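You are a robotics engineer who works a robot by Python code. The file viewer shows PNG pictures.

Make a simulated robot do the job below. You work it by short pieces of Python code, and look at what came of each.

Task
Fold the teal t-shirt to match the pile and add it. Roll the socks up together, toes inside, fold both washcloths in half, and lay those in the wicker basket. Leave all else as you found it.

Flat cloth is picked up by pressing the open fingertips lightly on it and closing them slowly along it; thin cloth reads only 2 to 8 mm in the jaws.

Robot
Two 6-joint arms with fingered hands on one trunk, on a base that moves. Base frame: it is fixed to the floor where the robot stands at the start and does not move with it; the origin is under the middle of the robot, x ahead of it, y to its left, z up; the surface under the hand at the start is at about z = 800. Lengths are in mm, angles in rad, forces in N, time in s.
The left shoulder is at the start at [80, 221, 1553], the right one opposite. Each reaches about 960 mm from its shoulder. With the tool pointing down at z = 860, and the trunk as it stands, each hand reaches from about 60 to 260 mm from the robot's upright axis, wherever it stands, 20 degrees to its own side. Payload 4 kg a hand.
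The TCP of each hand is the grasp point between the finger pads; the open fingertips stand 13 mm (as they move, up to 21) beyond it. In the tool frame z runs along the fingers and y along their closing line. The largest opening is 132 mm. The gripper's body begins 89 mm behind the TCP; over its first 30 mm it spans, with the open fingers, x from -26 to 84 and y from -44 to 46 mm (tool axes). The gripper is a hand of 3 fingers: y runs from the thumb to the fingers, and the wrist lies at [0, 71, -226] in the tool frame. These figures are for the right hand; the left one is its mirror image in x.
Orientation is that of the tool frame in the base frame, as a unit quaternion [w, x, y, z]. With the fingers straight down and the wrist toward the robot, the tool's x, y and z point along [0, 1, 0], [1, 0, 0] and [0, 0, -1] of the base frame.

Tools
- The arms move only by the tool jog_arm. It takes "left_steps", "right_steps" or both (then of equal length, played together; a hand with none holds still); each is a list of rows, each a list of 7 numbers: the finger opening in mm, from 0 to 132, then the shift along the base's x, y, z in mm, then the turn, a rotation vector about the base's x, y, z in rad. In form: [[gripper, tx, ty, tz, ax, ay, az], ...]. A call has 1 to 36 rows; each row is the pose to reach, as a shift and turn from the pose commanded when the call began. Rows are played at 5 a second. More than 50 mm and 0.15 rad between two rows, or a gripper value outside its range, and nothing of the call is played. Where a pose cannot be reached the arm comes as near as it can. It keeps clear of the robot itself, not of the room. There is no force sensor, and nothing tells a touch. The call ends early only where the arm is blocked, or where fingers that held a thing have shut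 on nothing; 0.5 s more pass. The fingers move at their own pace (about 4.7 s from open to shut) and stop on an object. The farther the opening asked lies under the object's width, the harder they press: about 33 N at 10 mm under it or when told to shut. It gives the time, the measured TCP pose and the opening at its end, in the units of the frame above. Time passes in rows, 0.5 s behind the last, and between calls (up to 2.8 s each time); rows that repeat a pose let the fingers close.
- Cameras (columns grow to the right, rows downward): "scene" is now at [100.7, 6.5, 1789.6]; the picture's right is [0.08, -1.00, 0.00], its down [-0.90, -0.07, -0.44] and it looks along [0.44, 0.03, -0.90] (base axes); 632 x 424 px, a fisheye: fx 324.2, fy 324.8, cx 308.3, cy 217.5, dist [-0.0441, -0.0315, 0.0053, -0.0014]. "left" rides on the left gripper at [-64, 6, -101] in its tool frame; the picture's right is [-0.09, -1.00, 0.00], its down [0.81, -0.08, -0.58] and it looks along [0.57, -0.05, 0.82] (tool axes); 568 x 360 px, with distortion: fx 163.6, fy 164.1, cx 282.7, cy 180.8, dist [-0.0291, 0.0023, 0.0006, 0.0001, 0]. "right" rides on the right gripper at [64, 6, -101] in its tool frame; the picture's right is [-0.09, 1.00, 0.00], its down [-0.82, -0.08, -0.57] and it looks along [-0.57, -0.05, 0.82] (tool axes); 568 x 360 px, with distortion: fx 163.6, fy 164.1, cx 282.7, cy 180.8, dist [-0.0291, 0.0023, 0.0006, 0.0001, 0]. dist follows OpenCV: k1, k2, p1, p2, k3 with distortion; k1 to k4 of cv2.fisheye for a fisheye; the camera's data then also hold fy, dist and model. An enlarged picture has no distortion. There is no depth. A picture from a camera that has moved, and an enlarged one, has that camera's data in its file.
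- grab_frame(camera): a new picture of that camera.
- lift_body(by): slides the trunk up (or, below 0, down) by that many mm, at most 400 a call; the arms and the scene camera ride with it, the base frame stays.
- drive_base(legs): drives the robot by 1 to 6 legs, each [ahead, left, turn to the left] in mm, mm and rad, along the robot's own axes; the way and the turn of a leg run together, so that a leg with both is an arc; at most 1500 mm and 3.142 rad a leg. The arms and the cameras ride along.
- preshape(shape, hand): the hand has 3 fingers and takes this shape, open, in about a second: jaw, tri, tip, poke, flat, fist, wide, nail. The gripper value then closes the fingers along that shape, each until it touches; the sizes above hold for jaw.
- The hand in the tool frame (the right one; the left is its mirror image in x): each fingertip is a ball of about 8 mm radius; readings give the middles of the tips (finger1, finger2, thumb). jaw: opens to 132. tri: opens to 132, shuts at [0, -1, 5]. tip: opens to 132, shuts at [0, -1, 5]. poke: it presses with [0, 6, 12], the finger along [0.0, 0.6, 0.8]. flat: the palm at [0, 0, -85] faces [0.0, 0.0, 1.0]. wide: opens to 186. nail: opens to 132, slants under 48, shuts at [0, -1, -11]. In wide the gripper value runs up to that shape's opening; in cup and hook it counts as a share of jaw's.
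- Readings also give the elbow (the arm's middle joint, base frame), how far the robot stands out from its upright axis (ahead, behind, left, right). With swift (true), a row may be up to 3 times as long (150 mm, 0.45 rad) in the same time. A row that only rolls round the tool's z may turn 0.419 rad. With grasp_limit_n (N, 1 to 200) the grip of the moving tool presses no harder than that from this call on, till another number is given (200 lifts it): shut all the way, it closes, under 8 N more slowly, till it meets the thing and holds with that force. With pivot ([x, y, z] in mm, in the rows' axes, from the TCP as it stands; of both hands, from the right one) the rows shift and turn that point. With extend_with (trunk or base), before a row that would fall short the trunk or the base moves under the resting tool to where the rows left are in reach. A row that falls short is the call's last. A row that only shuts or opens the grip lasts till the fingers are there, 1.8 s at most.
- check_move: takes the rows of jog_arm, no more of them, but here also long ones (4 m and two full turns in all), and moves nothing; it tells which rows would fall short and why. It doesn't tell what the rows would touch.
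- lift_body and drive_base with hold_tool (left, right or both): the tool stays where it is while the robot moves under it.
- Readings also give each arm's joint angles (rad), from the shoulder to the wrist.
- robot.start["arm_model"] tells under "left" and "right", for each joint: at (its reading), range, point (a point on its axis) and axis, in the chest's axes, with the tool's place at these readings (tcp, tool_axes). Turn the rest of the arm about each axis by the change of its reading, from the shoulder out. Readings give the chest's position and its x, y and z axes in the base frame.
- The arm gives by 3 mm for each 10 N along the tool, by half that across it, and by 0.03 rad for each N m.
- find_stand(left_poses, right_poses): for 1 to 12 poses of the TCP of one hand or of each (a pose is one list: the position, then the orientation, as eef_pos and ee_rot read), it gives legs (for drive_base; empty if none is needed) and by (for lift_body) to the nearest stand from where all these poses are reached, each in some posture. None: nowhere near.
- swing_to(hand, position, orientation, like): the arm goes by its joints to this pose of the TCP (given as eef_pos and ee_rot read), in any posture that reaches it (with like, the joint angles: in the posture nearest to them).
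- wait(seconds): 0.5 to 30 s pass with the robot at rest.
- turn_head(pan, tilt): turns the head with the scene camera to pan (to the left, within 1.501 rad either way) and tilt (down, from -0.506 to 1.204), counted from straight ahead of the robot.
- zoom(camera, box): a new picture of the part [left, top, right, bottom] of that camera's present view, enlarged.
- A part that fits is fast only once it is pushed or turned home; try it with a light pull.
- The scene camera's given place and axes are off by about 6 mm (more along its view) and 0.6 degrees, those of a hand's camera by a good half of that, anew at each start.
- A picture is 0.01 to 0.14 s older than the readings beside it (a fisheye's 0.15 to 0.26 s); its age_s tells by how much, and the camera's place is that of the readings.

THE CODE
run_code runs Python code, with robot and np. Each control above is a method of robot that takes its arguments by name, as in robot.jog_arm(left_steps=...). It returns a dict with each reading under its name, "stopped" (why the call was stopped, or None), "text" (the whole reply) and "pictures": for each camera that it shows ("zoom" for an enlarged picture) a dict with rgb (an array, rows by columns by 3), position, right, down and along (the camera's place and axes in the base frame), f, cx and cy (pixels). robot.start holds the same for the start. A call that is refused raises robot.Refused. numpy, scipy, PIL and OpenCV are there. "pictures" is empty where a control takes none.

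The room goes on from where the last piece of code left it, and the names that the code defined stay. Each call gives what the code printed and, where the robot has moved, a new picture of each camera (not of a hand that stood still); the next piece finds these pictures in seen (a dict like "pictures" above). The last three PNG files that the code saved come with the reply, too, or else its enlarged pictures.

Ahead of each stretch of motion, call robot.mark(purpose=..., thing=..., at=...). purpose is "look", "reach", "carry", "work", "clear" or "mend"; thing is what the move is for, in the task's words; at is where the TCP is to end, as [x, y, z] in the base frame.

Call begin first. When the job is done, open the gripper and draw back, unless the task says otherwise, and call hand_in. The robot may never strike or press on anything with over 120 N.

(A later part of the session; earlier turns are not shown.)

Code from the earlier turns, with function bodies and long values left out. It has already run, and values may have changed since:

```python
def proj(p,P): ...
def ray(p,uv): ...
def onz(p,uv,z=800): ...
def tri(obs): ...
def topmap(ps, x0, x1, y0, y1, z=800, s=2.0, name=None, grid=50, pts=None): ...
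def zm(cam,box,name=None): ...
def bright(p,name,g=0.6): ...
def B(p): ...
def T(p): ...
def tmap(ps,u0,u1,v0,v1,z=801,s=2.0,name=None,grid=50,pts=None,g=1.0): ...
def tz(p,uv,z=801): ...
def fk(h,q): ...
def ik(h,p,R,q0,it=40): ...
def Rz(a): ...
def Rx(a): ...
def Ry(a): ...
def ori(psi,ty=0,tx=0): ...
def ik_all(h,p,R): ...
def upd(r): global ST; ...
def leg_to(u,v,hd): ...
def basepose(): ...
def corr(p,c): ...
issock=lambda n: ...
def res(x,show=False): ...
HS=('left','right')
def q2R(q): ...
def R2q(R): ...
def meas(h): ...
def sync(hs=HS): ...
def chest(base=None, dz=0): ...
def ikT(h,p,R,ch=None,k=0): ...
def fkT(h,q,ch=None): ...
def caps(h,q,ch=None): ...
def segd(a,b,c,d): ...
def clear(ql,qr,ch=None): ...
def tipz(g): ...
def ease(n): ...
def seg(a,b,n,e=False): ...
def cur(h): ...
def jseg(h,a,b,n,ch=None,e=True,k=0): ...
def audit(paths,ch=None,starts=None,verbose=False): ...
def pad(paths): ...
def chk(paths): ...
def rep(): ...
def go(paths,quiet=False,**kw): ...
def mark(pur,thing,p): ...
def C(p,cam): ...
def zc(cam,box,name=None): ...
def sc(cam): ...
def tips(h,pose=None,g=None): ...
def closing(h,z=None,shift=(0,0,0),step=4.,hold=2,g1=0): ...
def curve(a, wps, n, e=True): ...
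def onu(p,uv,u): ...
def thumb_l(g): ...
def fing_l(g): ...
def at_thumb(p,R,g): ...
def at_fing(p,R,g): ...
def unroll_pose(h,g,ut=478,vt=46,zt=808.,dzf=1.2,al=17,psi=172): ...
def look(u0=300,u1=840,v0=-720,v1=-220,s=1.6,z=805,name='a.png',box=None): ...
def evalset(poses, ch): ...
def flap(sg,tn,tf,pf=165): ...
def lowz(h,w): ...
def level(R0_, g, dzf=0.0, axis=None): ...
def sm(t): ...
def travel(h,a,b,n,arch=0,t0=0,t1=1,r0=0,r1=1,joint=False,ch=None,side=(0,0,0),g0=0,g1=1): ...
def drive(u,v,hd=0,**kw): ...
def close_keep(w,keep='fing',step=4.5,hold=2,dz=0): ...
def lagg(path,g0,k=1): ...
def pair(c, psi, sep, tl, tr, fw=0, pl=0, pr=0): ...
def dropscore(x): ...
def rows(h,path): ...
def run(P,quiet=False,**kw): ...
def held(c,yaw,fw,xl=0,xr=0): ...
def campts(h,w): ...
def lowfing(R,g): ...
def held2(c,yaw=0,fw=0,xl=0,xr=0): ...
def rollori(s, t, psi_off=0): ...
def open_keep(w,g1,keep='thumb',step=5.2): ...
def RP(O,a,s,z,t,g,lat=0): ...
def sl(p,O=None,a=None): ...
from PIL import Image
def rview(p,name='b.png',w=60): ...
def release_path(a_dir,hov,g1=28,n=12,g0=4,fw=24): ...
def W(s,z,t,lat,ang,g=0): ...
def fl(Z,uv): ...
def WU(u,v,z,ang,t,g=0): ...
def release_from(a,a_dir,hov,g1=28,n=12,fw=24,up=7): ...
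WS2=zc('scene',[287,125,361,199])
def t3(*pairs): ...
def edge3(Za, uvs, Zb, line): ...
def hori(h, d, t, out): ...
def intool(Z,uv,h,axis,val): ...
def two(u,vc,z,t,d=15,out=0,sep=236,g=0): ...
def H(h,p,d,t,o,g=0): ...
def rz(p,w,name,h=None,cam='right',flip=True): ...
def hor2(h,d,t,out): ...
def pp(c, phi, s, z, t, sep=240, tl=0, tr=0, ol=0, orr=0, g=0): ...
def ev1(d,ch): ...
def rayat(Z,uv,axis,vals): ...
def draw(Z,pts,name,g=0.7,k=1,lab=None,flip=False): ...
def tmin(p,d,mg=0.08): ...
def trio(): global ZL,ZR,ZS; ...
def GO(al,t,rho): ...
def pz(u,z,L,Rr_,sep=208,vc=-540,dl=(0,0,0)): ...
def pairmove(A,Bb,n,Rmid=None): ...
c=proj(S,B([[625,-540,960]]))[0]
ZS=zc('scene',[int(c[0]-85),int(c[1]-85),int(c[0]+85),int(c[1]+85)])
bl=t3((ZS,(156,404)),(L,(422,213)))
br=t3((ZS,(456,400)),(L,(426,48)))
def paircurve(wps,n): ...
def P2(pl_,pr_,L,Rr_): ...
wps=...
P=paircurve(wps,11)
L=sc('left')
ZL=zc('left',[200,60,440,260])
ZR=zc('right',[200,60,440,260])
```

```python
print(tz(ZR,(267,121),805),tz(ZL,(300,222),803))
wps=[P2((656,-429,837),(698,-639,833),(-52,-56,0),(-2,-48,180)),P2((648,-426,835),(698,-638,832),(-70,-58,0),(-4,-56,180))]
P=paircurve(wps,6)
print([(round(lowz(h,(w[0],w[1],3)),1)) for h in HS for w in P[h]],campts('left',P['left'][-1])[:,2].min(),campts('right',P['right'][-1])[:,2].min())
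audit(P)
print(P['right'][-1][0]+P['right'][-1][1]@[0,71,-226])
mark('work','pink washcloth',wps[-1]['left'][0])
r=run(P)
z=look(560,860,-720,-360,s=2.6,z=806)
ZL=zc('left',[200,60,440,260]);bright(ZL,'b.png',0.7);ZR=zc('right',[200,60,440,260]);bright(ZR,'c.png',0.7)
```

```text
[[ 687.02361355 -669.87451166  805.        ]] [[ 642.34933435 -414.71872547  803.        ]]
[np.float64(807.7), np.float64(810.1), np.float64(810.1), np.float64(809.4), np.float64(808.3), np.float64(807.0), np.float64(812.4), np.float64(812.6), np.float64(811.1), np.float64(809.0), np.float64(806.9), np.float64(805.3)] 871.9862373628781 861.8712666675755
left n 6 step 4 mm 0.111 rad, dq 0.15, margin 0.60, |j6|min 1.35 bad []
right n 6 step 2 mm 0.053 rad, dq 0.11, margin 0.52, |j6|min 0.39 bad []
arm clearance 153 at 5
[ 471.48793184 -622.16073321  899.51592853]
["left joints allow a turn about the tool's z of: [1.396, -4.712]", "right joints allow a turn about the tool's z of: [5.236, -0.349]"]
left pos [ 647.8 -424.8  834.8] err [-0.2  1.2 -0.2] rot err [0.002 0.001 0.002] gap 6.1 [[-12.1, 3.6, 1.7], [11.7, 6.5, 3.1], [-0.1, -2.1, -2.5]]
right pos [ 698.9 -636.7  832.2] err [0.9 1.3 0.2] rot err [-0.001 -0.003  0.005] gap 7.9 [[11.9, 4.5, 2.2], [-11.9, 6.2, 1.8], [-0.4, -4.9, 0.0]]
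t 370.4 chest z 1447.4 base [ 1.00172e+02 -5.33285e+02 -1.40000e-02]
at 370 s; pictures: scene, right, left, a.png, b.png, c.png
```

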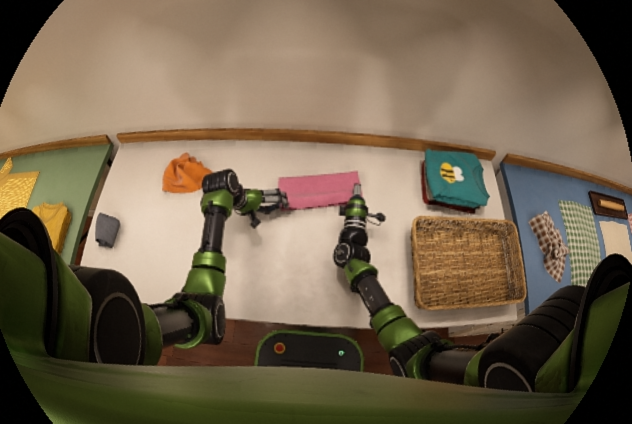

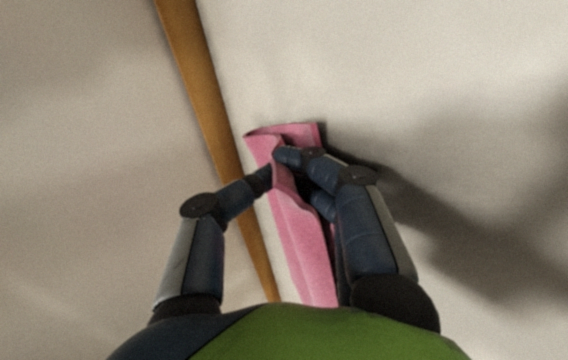

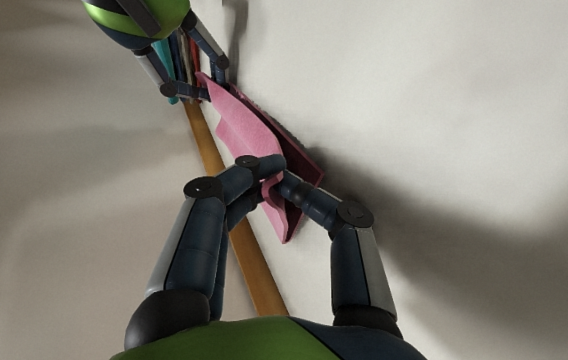

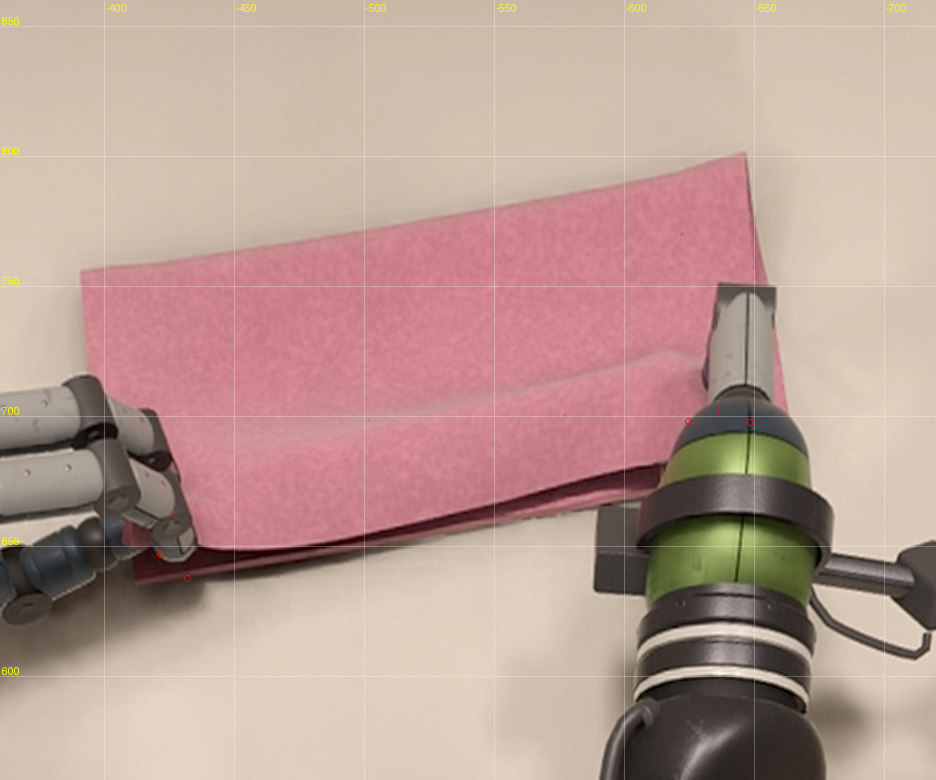

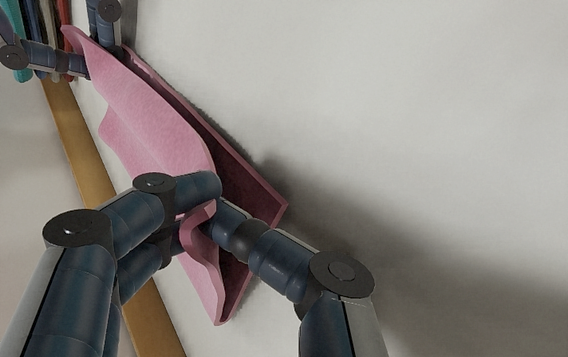

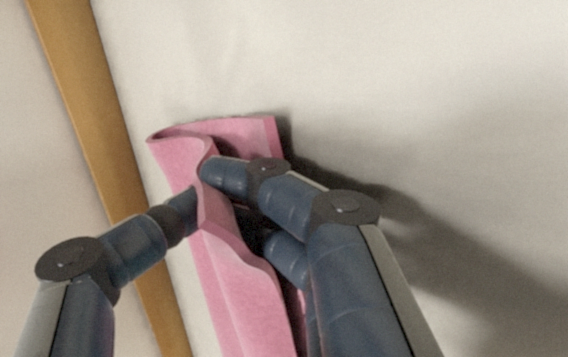

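```python
aL=cur('left');aR=cur('right')
OL=open_keep((aL[0],aL[1],2),26,'thumb');OR_=open_keep((aR[0],aR[1],2),26,'fing')
bL=OL[-1];bR=OR_[-1]
dL=np.array([np.cos(np.radians(120)),np.sin(np.radians(120)),0])
eL=(np.array([585,-345,935.]),hor2('left',95,-22,18),36)
eR=(np.array([600,-650,925.]),hor2('right',-14,-20,8),36)
PL=OL+curve(bL,[(bL[0]+dL*32+[0,0,1],bL[1],30),(bL[0]+dL*62+[0,0,30],bL[1],34),eL],14)
PR=OR_+curve(bR,[(bR[0]+[-36,-4,1],bR[1],30),(bR[0]+[-66,-6,28],GO(0,-46,178),34),eR],14)
print([round(lowz('left',w)) for w in PL]);print([round(lowz('right',w)) for w in PR])
audit({'left':PL,'right':PR})
```

```text
[809, 810, 811, 811, 811, 811, 815, 831, 845, 859, 872, 883, 893, 901, 907, 911, 914, 915]
[807, 808, 809, 809, 809, 809, 809, 817, 831, 843, 853, 863, 873, 881, 888, 894, 899, 902]
left n 18 step 23 mm 0.096 rad, dq 0.09, margin 0.35, |j6|min 1.42 bad []
right n 18 step 18 mm 0.078 rad, dq 0.30, margin 0.53, |j6|min 0.45 bad []
arm clearance 147 at 3
at 370 s; pictures: none, as the robot has not moved
```

```python
eL=(np.array([712,-312,900.]),hor2('left',102,-12,0),30)
eR=(np.array([625,-700,985.]),hori('right',-22,0,55)@Rz(12),40)
PL=OL+curve(bL,[(bL[0]+dL*32+[0,0,1],bL[1],30),(bL[0]+dL*60+[0,0,32],bL[1],30),eL],16)
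PR=OR_+curve(bR,[(bR[0]+[-36,-4,1],bR[1],30),(bR[0]+[-64,-8,30],GO(0,-46,176),34),(np.array([620,-670,925.]),hor2('right',-18,-20,25),38),eR],16)
print([round(lowz('left',w)) for w in PL]);print([round(lowz('right',w)) for w in PR])
audit({'left':PL,'right':PR})
mark('clear','pink washcloth',eR[0])
r=run({'left':PL,'right':PR})
z=look(560,860,-720,-360,s=2.6,z=808)
L=sc('left');c_=proj(L,B([[760,-90,815]]))[0];print(c_)
OZL=zc('left',[int(c_[0]-60),int(c_[1]-60),int(c_[0]+60),int(c_[1]+60)]);bright(OZL,'b.png',0.7)
```

```text
[809, 810, 811, 811, 811, 811, 817, 836, 846, 855, 860, 865, 870, 874, 877, 880, 882, 884, 886, 886]
[807, 808, 809, 809, 809, 809, 821, 841, 853, 863, 873, 883, 893, 906, 918, 930, 942, 952, 962, 969]
left n 20 step 24 mm 0.102 rad, dq 0.11, margin 0.24, |j6|min 1.42 bad []
right n 20 step 23 mm 0.131 rad, dq 0.46, margin 0.28, |j6|min 0.38 bad []
arm clearance 147 at 3
["left joints allow a turn about the tool's z of: [1.571, -0.524]", "right joints allow a turn about the tool's z of: [1.571, -0.175]"]
left pos [ 712.  -311.2  899.3] err [ 0.   0.8 -0.7] rot err [0.002 0.001 0.002] gap 28.4 [[-12.3, 22.7, 6.7], [11.7, 22.9, 4.8], [-0.6, -24.7, 3.6]]
right pos [ 625.4 -699.8  985.7] err [0.4 0.2 0.7] rot err [-0.001  0.003  0.001] gap 38.9 [[12.5, 26.8, 5.0], [-11.2, 28.6, 4.1], [0.1, -29.3, 4.0]]
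t 375.1 chest z 1447.4 base [ 1.00172e+02 -5.33285e+02 -1.40000e-02]
[411.80896895 195.69361764]
at 375 s; pictures: scene, right, left, a.png, b.png
```

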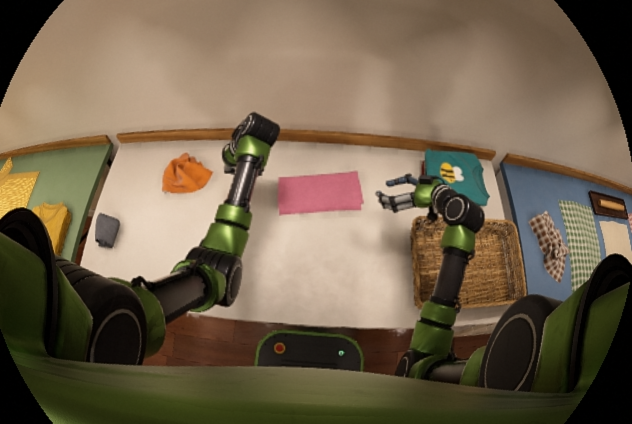

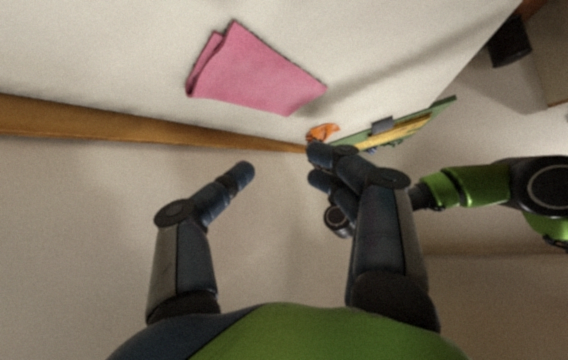

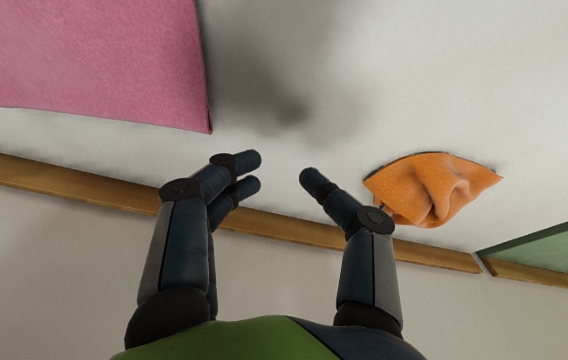

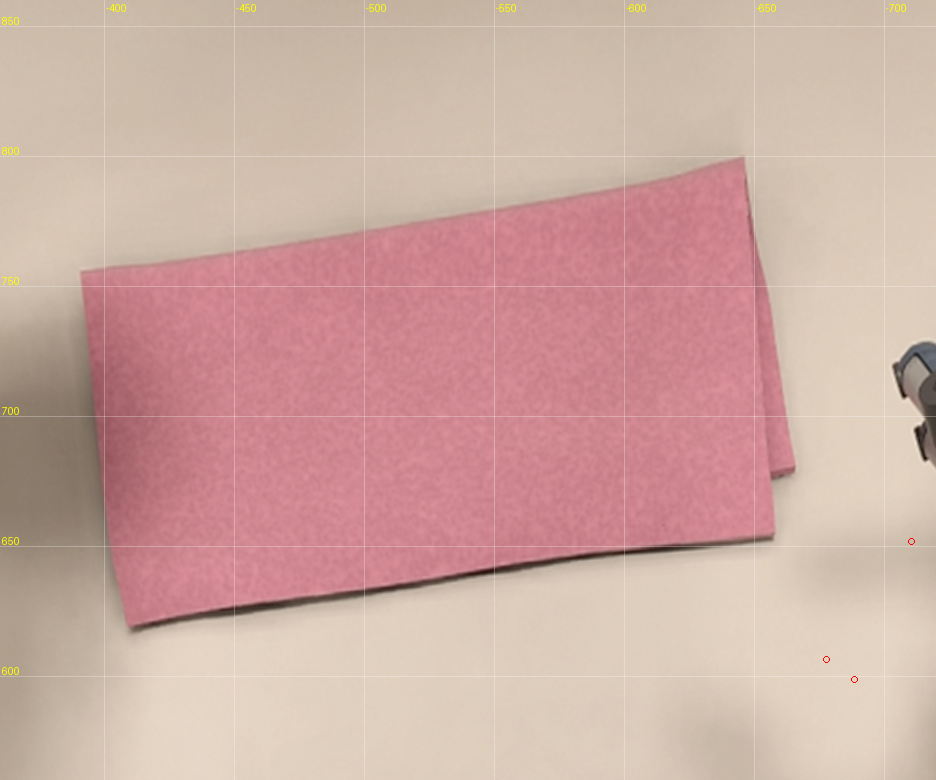

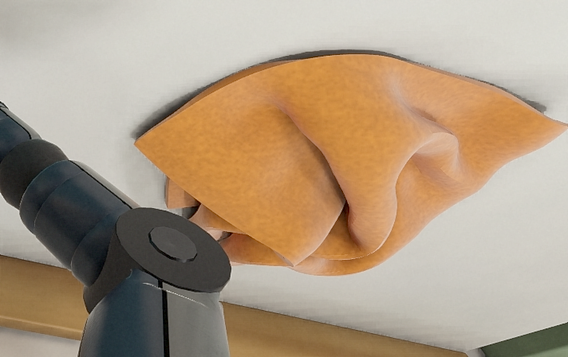

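```python
OZL2=zc('left',[345,150,405,210]);bright(OZL2,'a.png',0.7)
S=sc('scene');c_=proj(S,B([[765,-110,812]]))[0];OZS=zc('scene',[int(c_[0]-32),int(c_[1]-32),int(c_[0]+32),int(c_[1]+32)]);bright(OZS,'b.png',0.8)
t3((WS2,(521,342)),(OZL,(134,141)))
t3((WS2,(347,236)),(OZL,(293,267)))
print(edge3(WS2,[(512,380),(490,420),(450,462),(400,482)],OZL,[(134,141),(170,112),(215,85),(265,62),(330,54),(400,58),(480,82)]))
for bu,bv,hd in [(130,-400,0),(130,-400,-0.15),(130,-440,-0.15),(130,-370,-0.2)]:
    ch=chest((bu,bv,hd))
    print(bu,bv,hd,[ev1({'left':(np.array([764,-152,813.]),Rz(d)@Rx(-sx)@ori(180),0)},ch)[0] for d,sx in [(110,0),(110,10),(100,0),(100,10)]])
```

```text
[ 771.8 -165.9  799.7] [1.5 1.5]
[781.  -82.7 853.2] [1. 1.]
(512, 380) [ 748.1 -162.5  800.6] 0.1
(490, 420) [ 726.3 -153.6  799.7] 0.0
(450, 462) [ 671.6 -134.   847.3] 0.0
(400, 482) [ 680.7 -114.7  816.6] 1.5
[[ 748.14507538 -162.45594875  800.5622689 ]
 [ 726.34985557 -153.64420899  799.6885769 ]
 [ 671.55087158 -133.99574224  847.26852139]
 [ 680.74333387 -114.71906705  816.64851598]]
130 -400 0 [(0.45, 4), (0.44, 4), (0.5, 4), (0.53, 4)]
130 -400 -0.15 [(0.35, 4), (0.39, 4), (0.43, 4), (0.49, 4)]
130 -440 -0.15 [(0.39, 4), (0.44, 4), (0.47, 4), (0.54, 4)]
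130 -370 -0.2 [(0.3, 4), (0.35, 4), (0.38, 4), (0.45, 4)]
at 375 s; pictures: a.png, b.png
```

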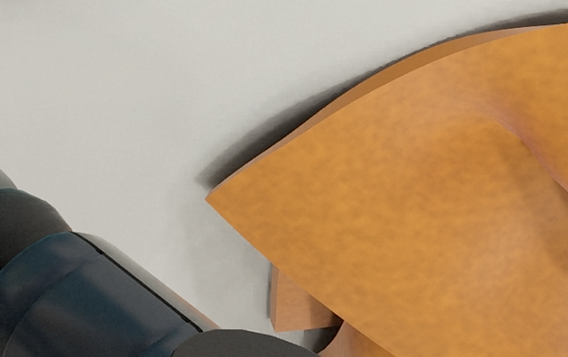

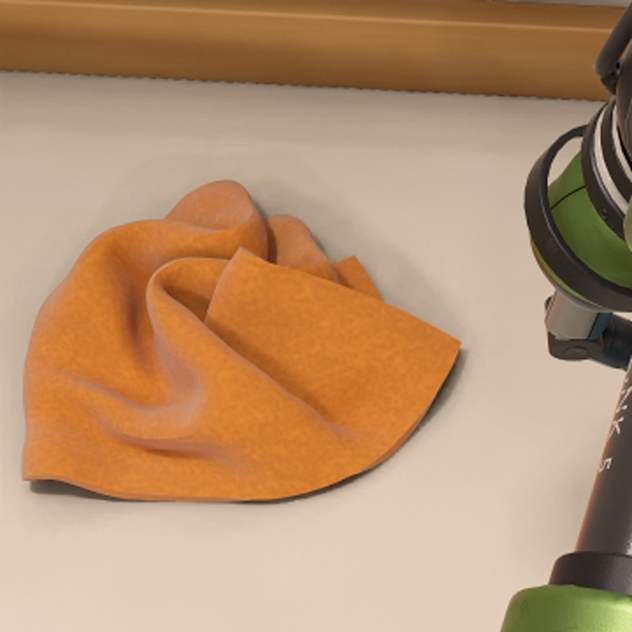

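```python
mark('reach','orange washcloth',[764,-150,813])
r=drive(128,-400,0);rep()
L=sc('left');OZL3=zc('left',[215,90,375,240]);bright(OZL3,'a.png',0.7)
g=28;R=level(rollori(112,0),g,dzf=-2)
C1=np.array([770,-165.]);dd=np.array([np.cos(np.radians(118)),np.sin(np.radians(118))])
w0=at_fing([*(C1+dd*7),809.5],R,g)
tmap([L,OZL3],700,840,-220,-80,z=804,s=6,name='b.png',g=0.7,pts=tips('left',w0[:2],g),grid=20)
```

```text
None base [ 1.23234e+02 -3.95962e+02  4.00000e-03]
left pos [ 736.5 -165.1  898.6] err [0. 0. 0.] rot err [0. 0. 0.] gap 28.4 [[-12.3, 22.7, 6.7], [11.7, 22.9, 4.8], [-0.6, -24.7, 3.6]]
right pos [ 656.2 -555.1  985.4] err [0. 0. 0.] rot err [0. 0. 0.] gap 38.9 [[12.5, 26.8, 5.0], [-11.2, 28.6, 4.1], [0.1, -29.3, 4.0]]
t 377.0 chest z 1447.4 base [ 1.23234e+02 -3.95962e+02  4.00000e-03]
at 377 s; pictures: scene, right, left, a.png, b.png
```

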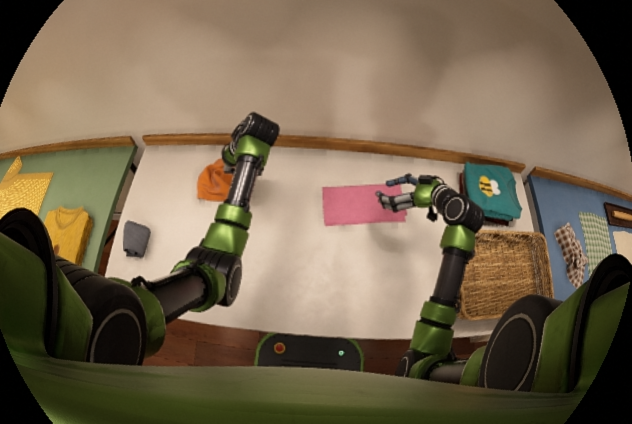

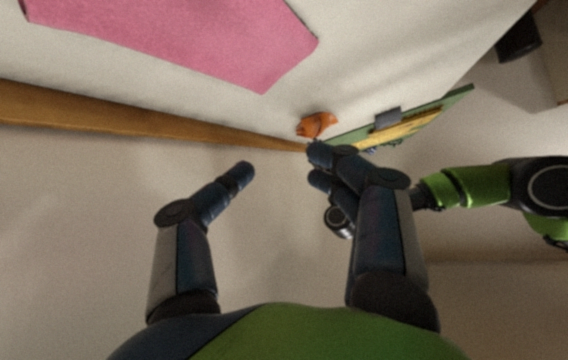

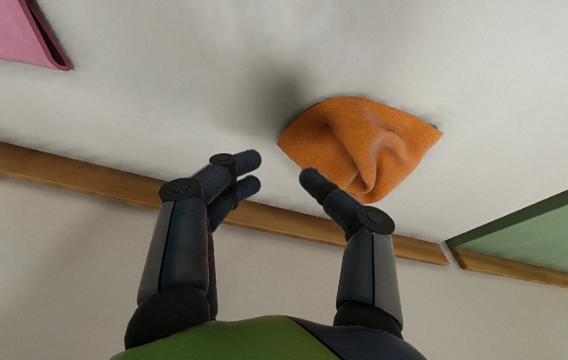

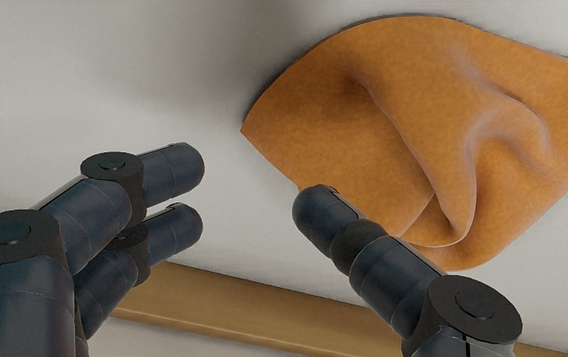

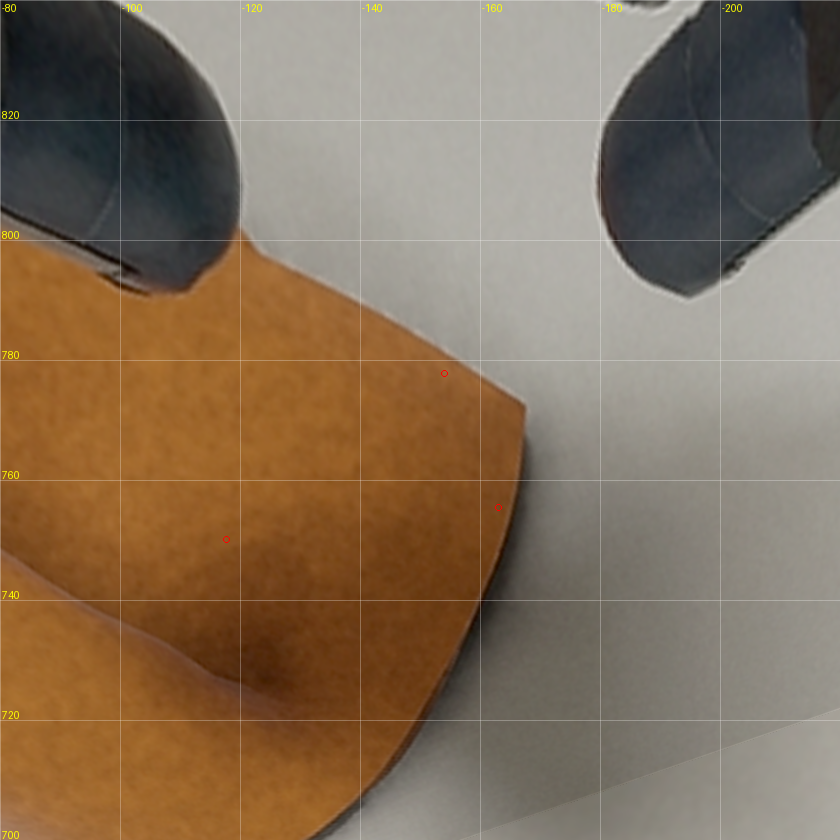

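```python
c1=t3((OZL2,(205,199)),(OZL3,(240,130)))
g=22;R=level(rollori(114,0),g,dzf=-3)
C1=np.array([771,-166.5]);dd=np.array([np.cos(np.radians(120)),np.sin(np.radians(120))])
w0=at_fing([*(C1+dd*6),809.3],R,g);print(tips('left',w0[:2],g).round(1))
a=cur('left')
P=curve(a,[(w0[0]+[0,0,32],R,g),w0],8);P=[(p,R_,g) for p,R_,_ in P]
P+=close_keep(w0,'thumb',hold=2,step=4)
audit({'left':P})
mark('reach','orange washcloth',w0[0])
r=run({'left':P})
ZL=zc('left',[210,100,370,250]);bright(ZL,'a.png',0.6)
```

```text
[ 772.7 -167.3  803.2] [0.2 0.2]
[[ 778.8 -156.1  809.1]
 [ 756.9 -165.9  809.1]
 [ 752.5 -126.4  812.3]]
left n 15 step 14 mm 0.067 rad, dq 0.20, margin 0.24, |j6|min 1.55 bad []
arm clearance 276 at 0
["left joints allow a turn about the tool's z of: [1.745, -0.175]"]
left pos [ 755.3 -135.8  816.5] err [-0.7 -1.5  0.6] rot err [ 0.001 -0.004 -0.003] gap 2.5 [[-12.0, 0.4, 1.3], [11.0, 1.1, 0.8], [0.2, 1.3, -2.8]]
right pos [ 655.6 -557.3  985.3] err [-0.6 -2.2 -0.1] rot err [0.002 0.001 0.001] gap 38.9 [[12.5, 26.8, 5.0], [-11.2, 28.6, 4.1], [0.1, -29.3, 4.0]]
t 381.3 chest z 1447.4 base [ 1.23179e+02 -3.96154e+02  4.00000e-03]
at 381 s; pictures: scene, left, a.png
```

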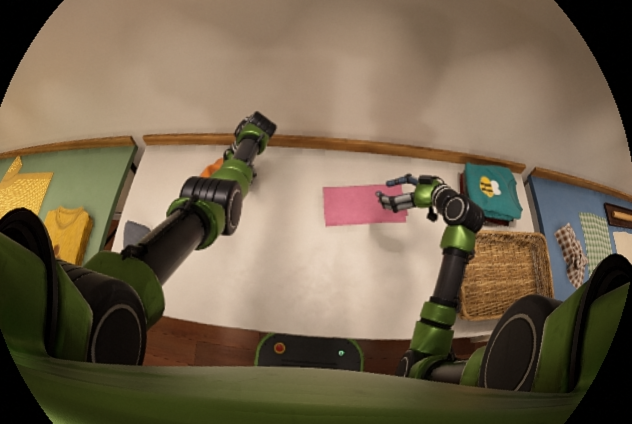

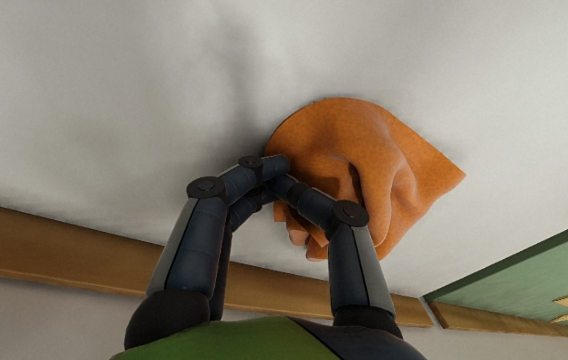

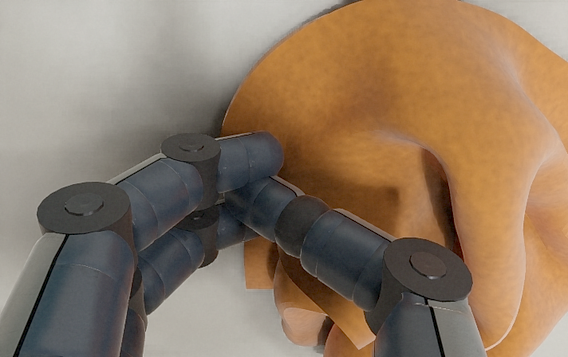

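```python
for dz in (0,-40):
    ch=chest(None,dz)
    print(dz,[ev1({'left':(np.array([742,-143,z_]),rollori(d,0),0)},ch)[0] for d in (135,145,155,165) for z_ in (813,850)])
a=cur('left')
w=(np.array([742,-143,845.]),rollori(150,0),38)
print(robot.check_move(left_steps=rows('left',[w,(np.array([742,-143,812.]),rollori(150,0),38)]))['text'][:400])
```

```text
0 [(0.29, 4), (0.11, 4), None, (0.07, 4), None, (0.05, 4), None, (0.04, 4)]
-40 [(0.1, 4), (-0.02, 4), (0.06, 4), (-0.07, 4), (0.03, 4), (-0.11, 4), (0.02, 4), (-0.14, 4)]
every row is in reach
left fingertips at the last pose, as now bent (base frame): [[750.0, 56.0, 812.0], [756.0, 80.0, 812.0], [754.0, 68.0, 816.0]]
at 381 s; pictures: scene
```

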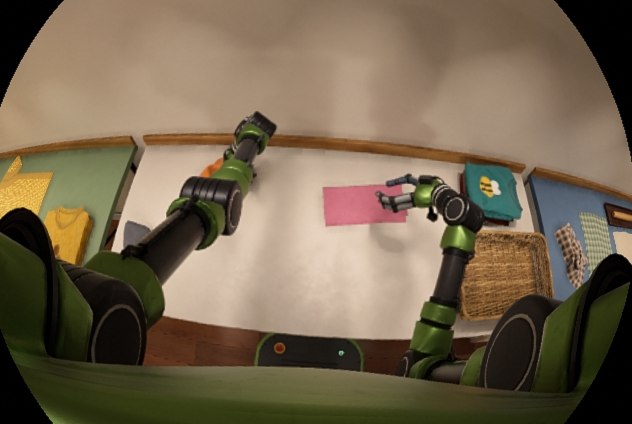

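```python
a=cur('left')
w=(np.array([738,-143,846.]),rollori(148,4),38)
P=curve((a[0],a[1],0),[(a[0]+[-2,0,16],rollori(118,-1),10),w],8)
P=[(p,R_,min(38,5.4*(i+1))) for i,(p,R_,_) in enumerate(P)]
audit({'left':P})
mark('mend','orange washcloth',w[0])
r=run({'left':P})
L=sc('left');ZL=zc('left',[200,90,380,250]);bright(ZL,'a.png',0.6)
g=38;R=level(rollori(150,0),g,dzf=-1)
w0=at_fing([765,-155,808],R,g);print(tips('left',w0[:2],g).round(1))
tmap([L,ZL],690,830,-210,-70,z=806,s=6,name='b.png',g=0.7,pts=tips('left',w0[:2],g),grid=20)
```

```text
left n 8 step 12 mm 0.096 rad, dq 0.07, margin 0.06, |j6|min 1.67 bad []
arm clearance 308 at 0
["left joints allow a turn about the tool's z of: [2.269, -0.175]"]
left pos [ 736.4 -144.3  847.3] err [-1.6 -1.3  1.3] rot err [ 0.002 -0.001  0.002] gap 37.1 [[-12.1, 26.7, 5.3], [11.8, 26.8, 5.3], [0.2, -27.9, 4.0]]
right pos [ 655.5 -557.2  985.3] err [-0.7 -2.1 -0.1] rot err [0.002 0.001 0.001] gap 38.9 [[12.5, 26.8, 5.0], [-11.2, 28.6, 4.1], [0.1, -29.3, 4.0]]
t 383.5 chest z 1447.4 base [ 1.23179e+02 -3.96154e+02  4.00000e-03]
[[ 770.7 -144.5  807.8]
 [ 758.7 -165.2  807.8]
 [ 718.  -127.8  809. ]]
at 384 s; pictures: scene, left, a.png, b.png
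```

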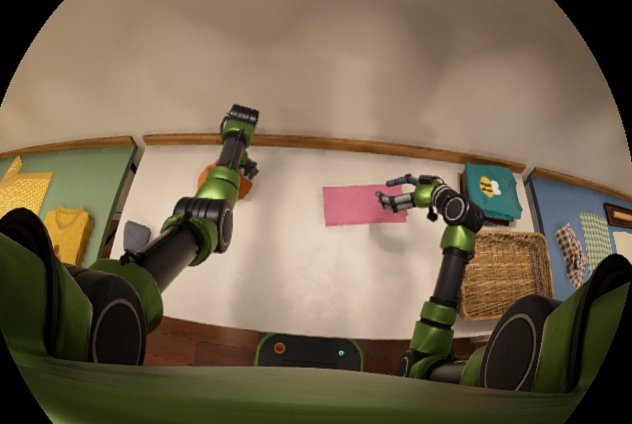

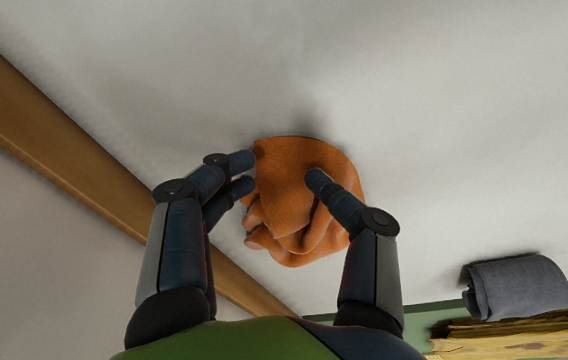

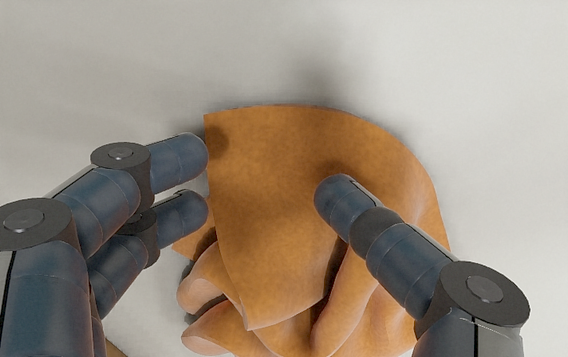

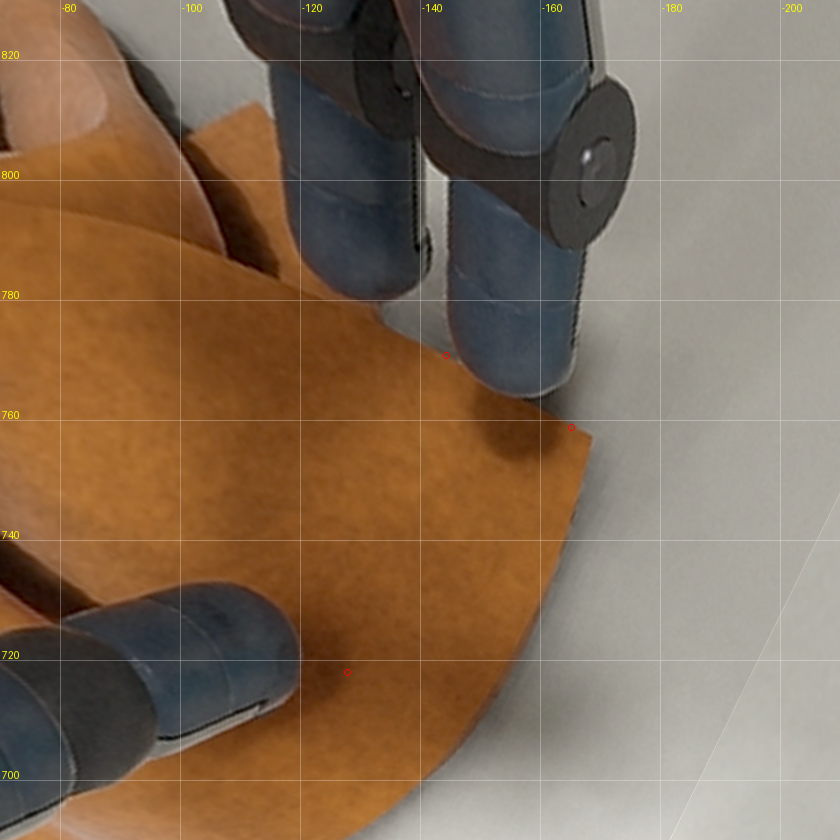

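```python
ZL2=zc('left',[225,130,300,230]);bright(ZL2,'a.png',0.55)
ZR=rz([750,-140,812],22,'b.png',h=14)
S=sc('scene');c_=proj(S,B([[750,-150,812]]))[0];ZS=zc('scene',[int(c_[0]-22),int(c_[1]-22),int(c_[0]+22),int(c_[1]+22)]);bright(ZS,'c.png',0.8)
```

```text
at 384 s; pictures: a.png, b.png, c.png
```

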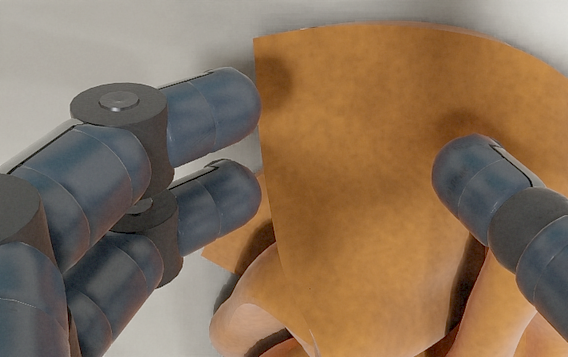

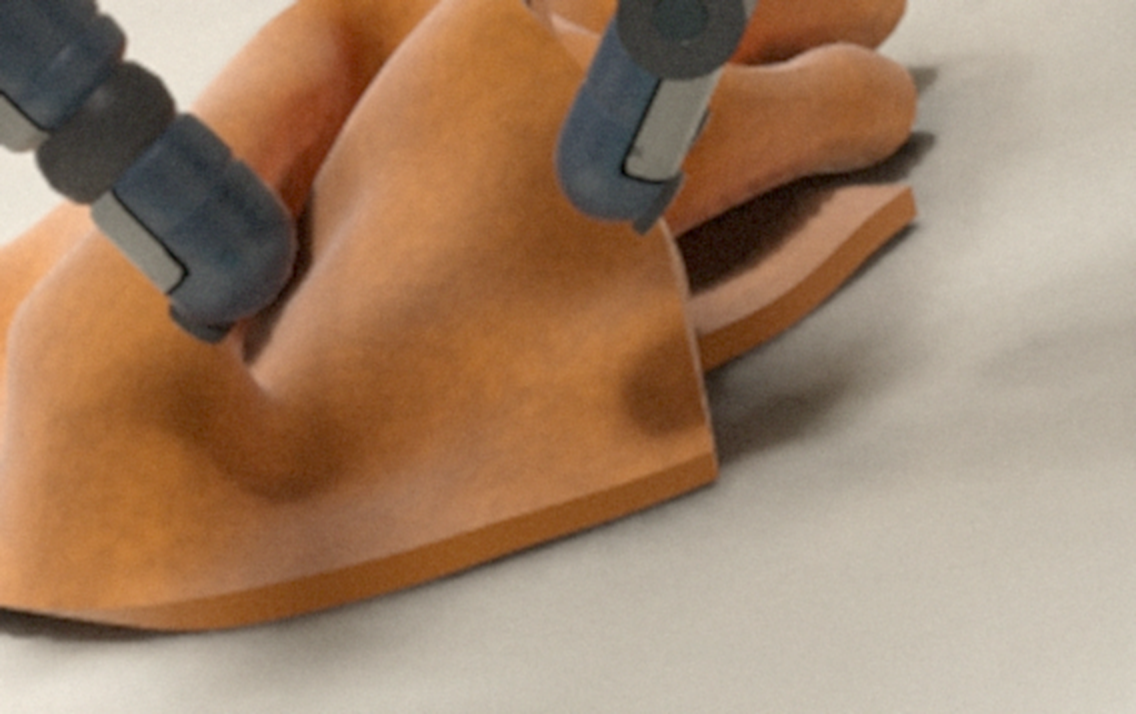

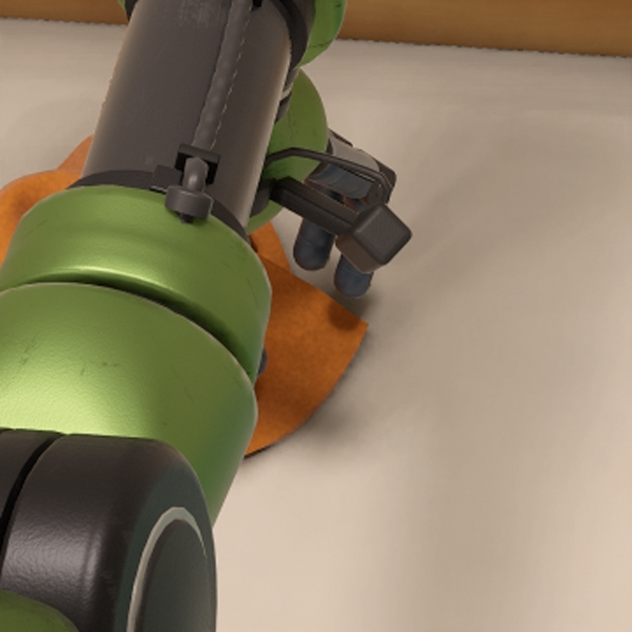

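```python
g=38;R=level(rollori(152,0),g,dzf=0)
w0=at_fing([753,-153.5,808],R,g);print(tips('left',w0[:2],g).round(1))
P=curve(cur('left'),[(w0[0]+[0,0,14],R,g),w0],5)
P+=close_keep(w0,'thumb',hold=2,step=4,dz=-1.5)
audit({'left':P})
mark('mend','orange washcloth',w0[0])
r=run({'left':P})
ZL=zc('left',[210,100,370,250]);bright(ZL,'a.png',0.6)
ZR=rz([735,-140,815],26,'b.png',h=17)
```

```text
[[ 758.4 -142.8  807.8]
 [ 747.1 -164.   807.8]
 [ 705.  -128.   808. ]]
left n 16 step 9 mm 0.033 rad, dq 0.10, margin 0.06, |j6|min 1.83 bad []
arm clearance 318 at 4
["left joints allow a turn about the tool's z of: [2.443, -3.491]"]
left pos [ 712.2 -133.7  814.1] err [-0.3 -1.7  3.5] rot err [-0.    -0.002  0.   ] gap 15.1 [[-12.2, 10.3, 3.7], [11.5, 10.4, 2.6], [0.0, -8.4, 0.0]]
right pos [ 655.2 -557.4  985.5] err [-1.  -2.3  0.1] rot err [0.002 0.001 0.001] gap 38.9 [[12.5, 26.8, 5.0], [-11.2, 28.6, 4.1], [0.1, -29.3, 4.0]]
t 386.8 chest z 1447.5 base [ 1.23179e+02 -3.96154e+02  4.00000e-03]
at 387 s; pictures: scene, left, a.png, b.png
```

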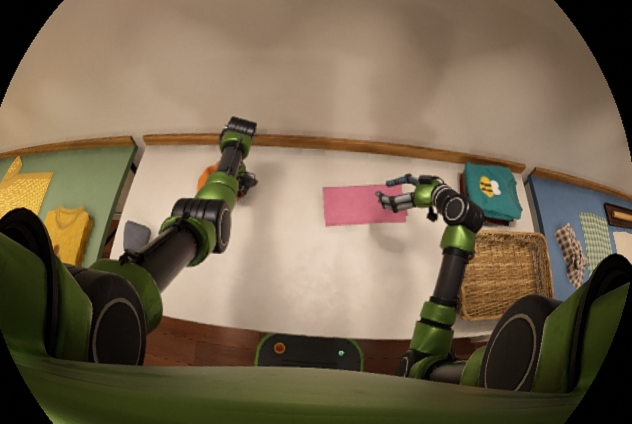

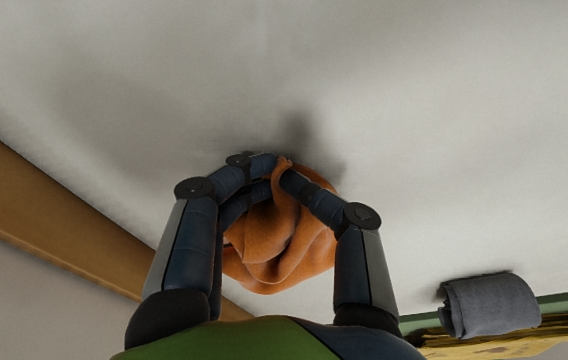

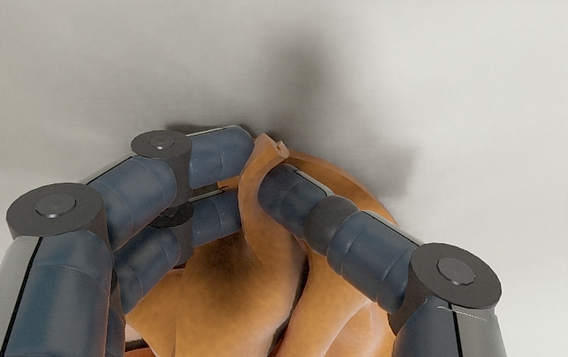

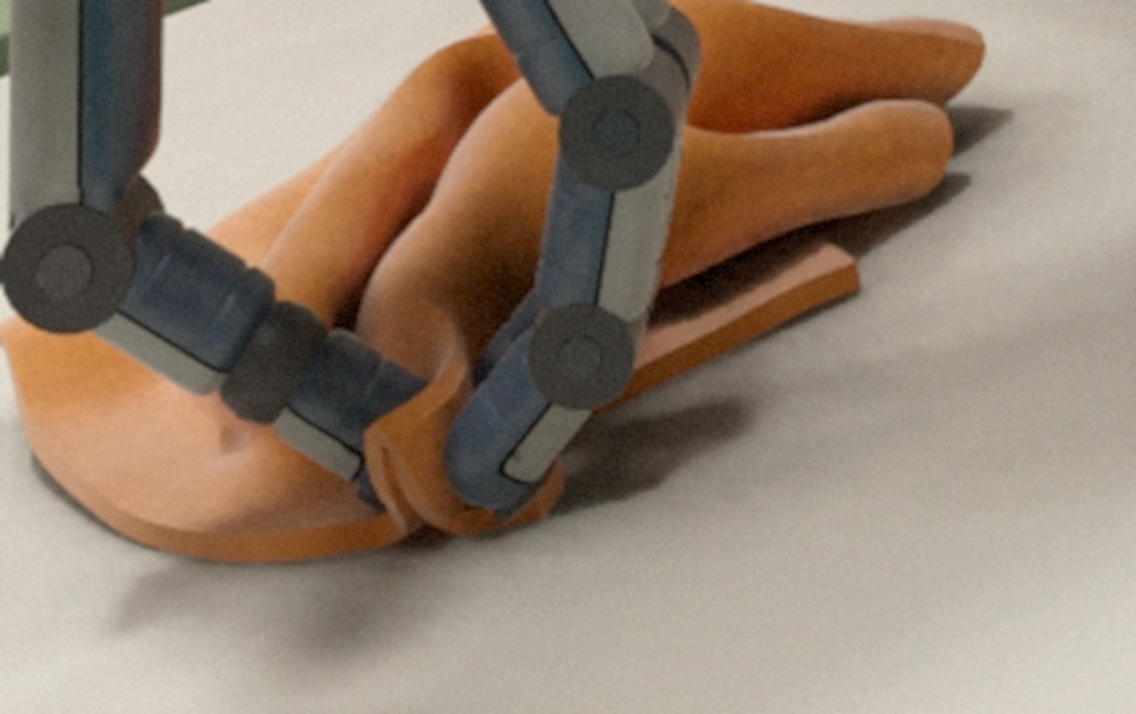

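```python
a=cur('left')
wps=[(np.array([714,-134,880.]),hor2('left',152,-20,0),0),(np.array([735,-150,1040.]),hor2('left',155,-52,0),0),(np.array([752,-215,1180.]),hor2('left',158,-70,0),0),(np.array([758,-288,1222.]),hor2('left',160,-75,0),0)]
P=curve(a,wps,22)
audit({'left':P})
mark('work','orange washcloth',wps[-1][0])
r=run({'left':P})
pl=cur('left')[0]
ZR=rz(pl+[0,0,-200],90,'a.png',h=85)
```

```text
left n 22 step 29 mm 0.098 rad, dq 0.15, margin 0.03, |j6|min 1.86 bad []
arm clearance 273 at 21
["left joints allow a turn about the tool's z of: [2.793, -2.967]"]
left pos [ 757.1 -289.5 1223. ] err [-0.9 -1.5  1. ] rot err [-0.001  0.001 -0.002] gap 13.0 [[-12.2, 11.2, 4.1], [12.2, 9.2, 3.4], [0.1, -6.3, -0.9]]
right pos [ 655.5 -557.4  985.3] err [-0.7 -2.3 -0.1] rot err [0.002 0.001 0.001] gap 38.9 [[12.5, 26.8, 5.0], [-11.2, 28.6, 4.1], [0.1, -29.3, 4.0]]
t 391.9 chest z 1447.4 base [ 1.23179e+02 -3.96154e+02  4.00000e-03]
at 392 s; pictures: scene, left, a.png
```

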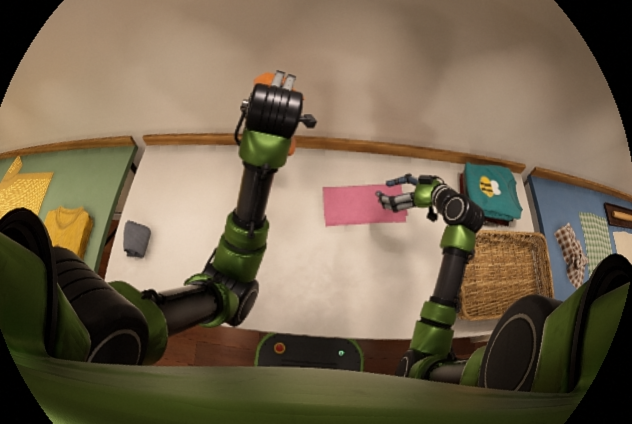

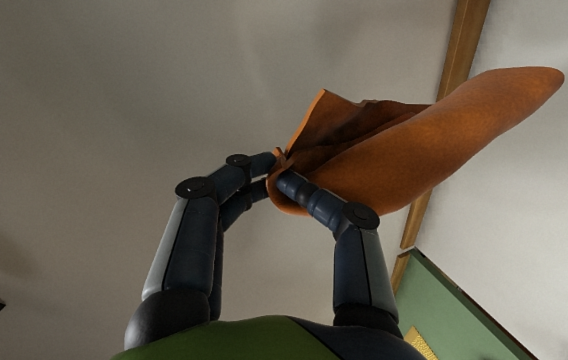

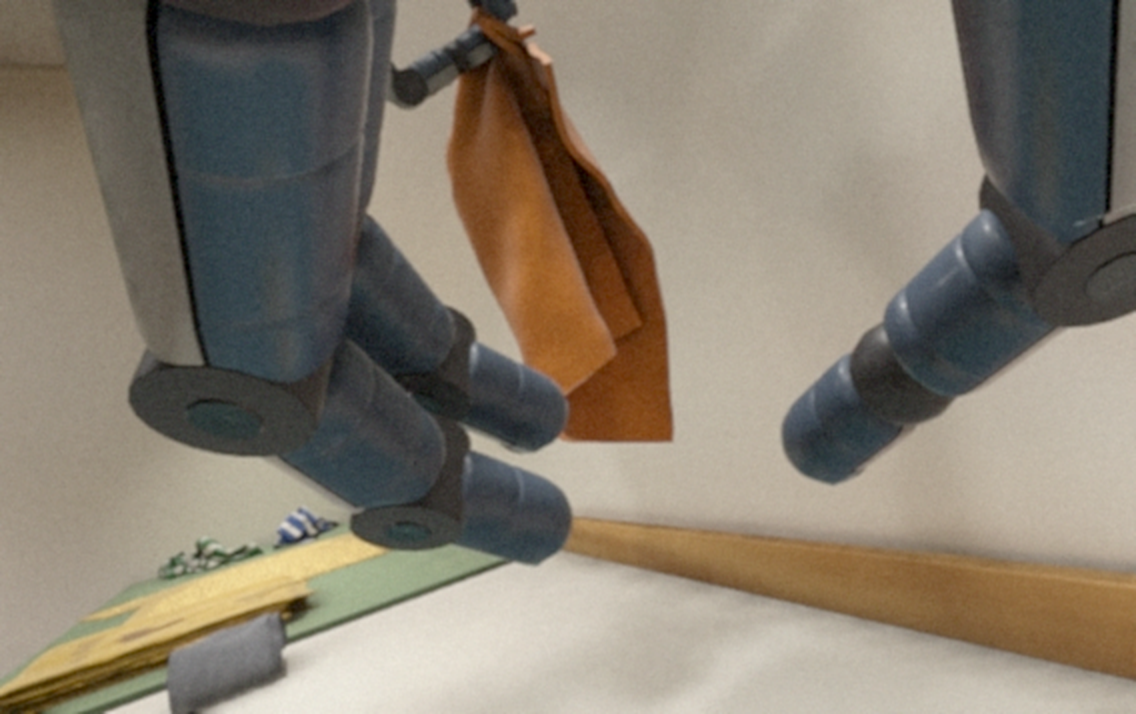

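```python
ZL=zc('left',[240,80,380,230]);im=(255*(ZL['rgb']/255.)**0.55).astype(np.uint8);Image.fromarray(im).resize((1136,714),Image.LANCZOS).save('a.png')
ZR=rz(pl+[10,0,-130],55,'b.png',h=55)
ZR2=rz(pl+[10,0,-20],22,'c.png',h=16)
```

```text
at 396 s; pictures: a.png, b.png, c.png
```

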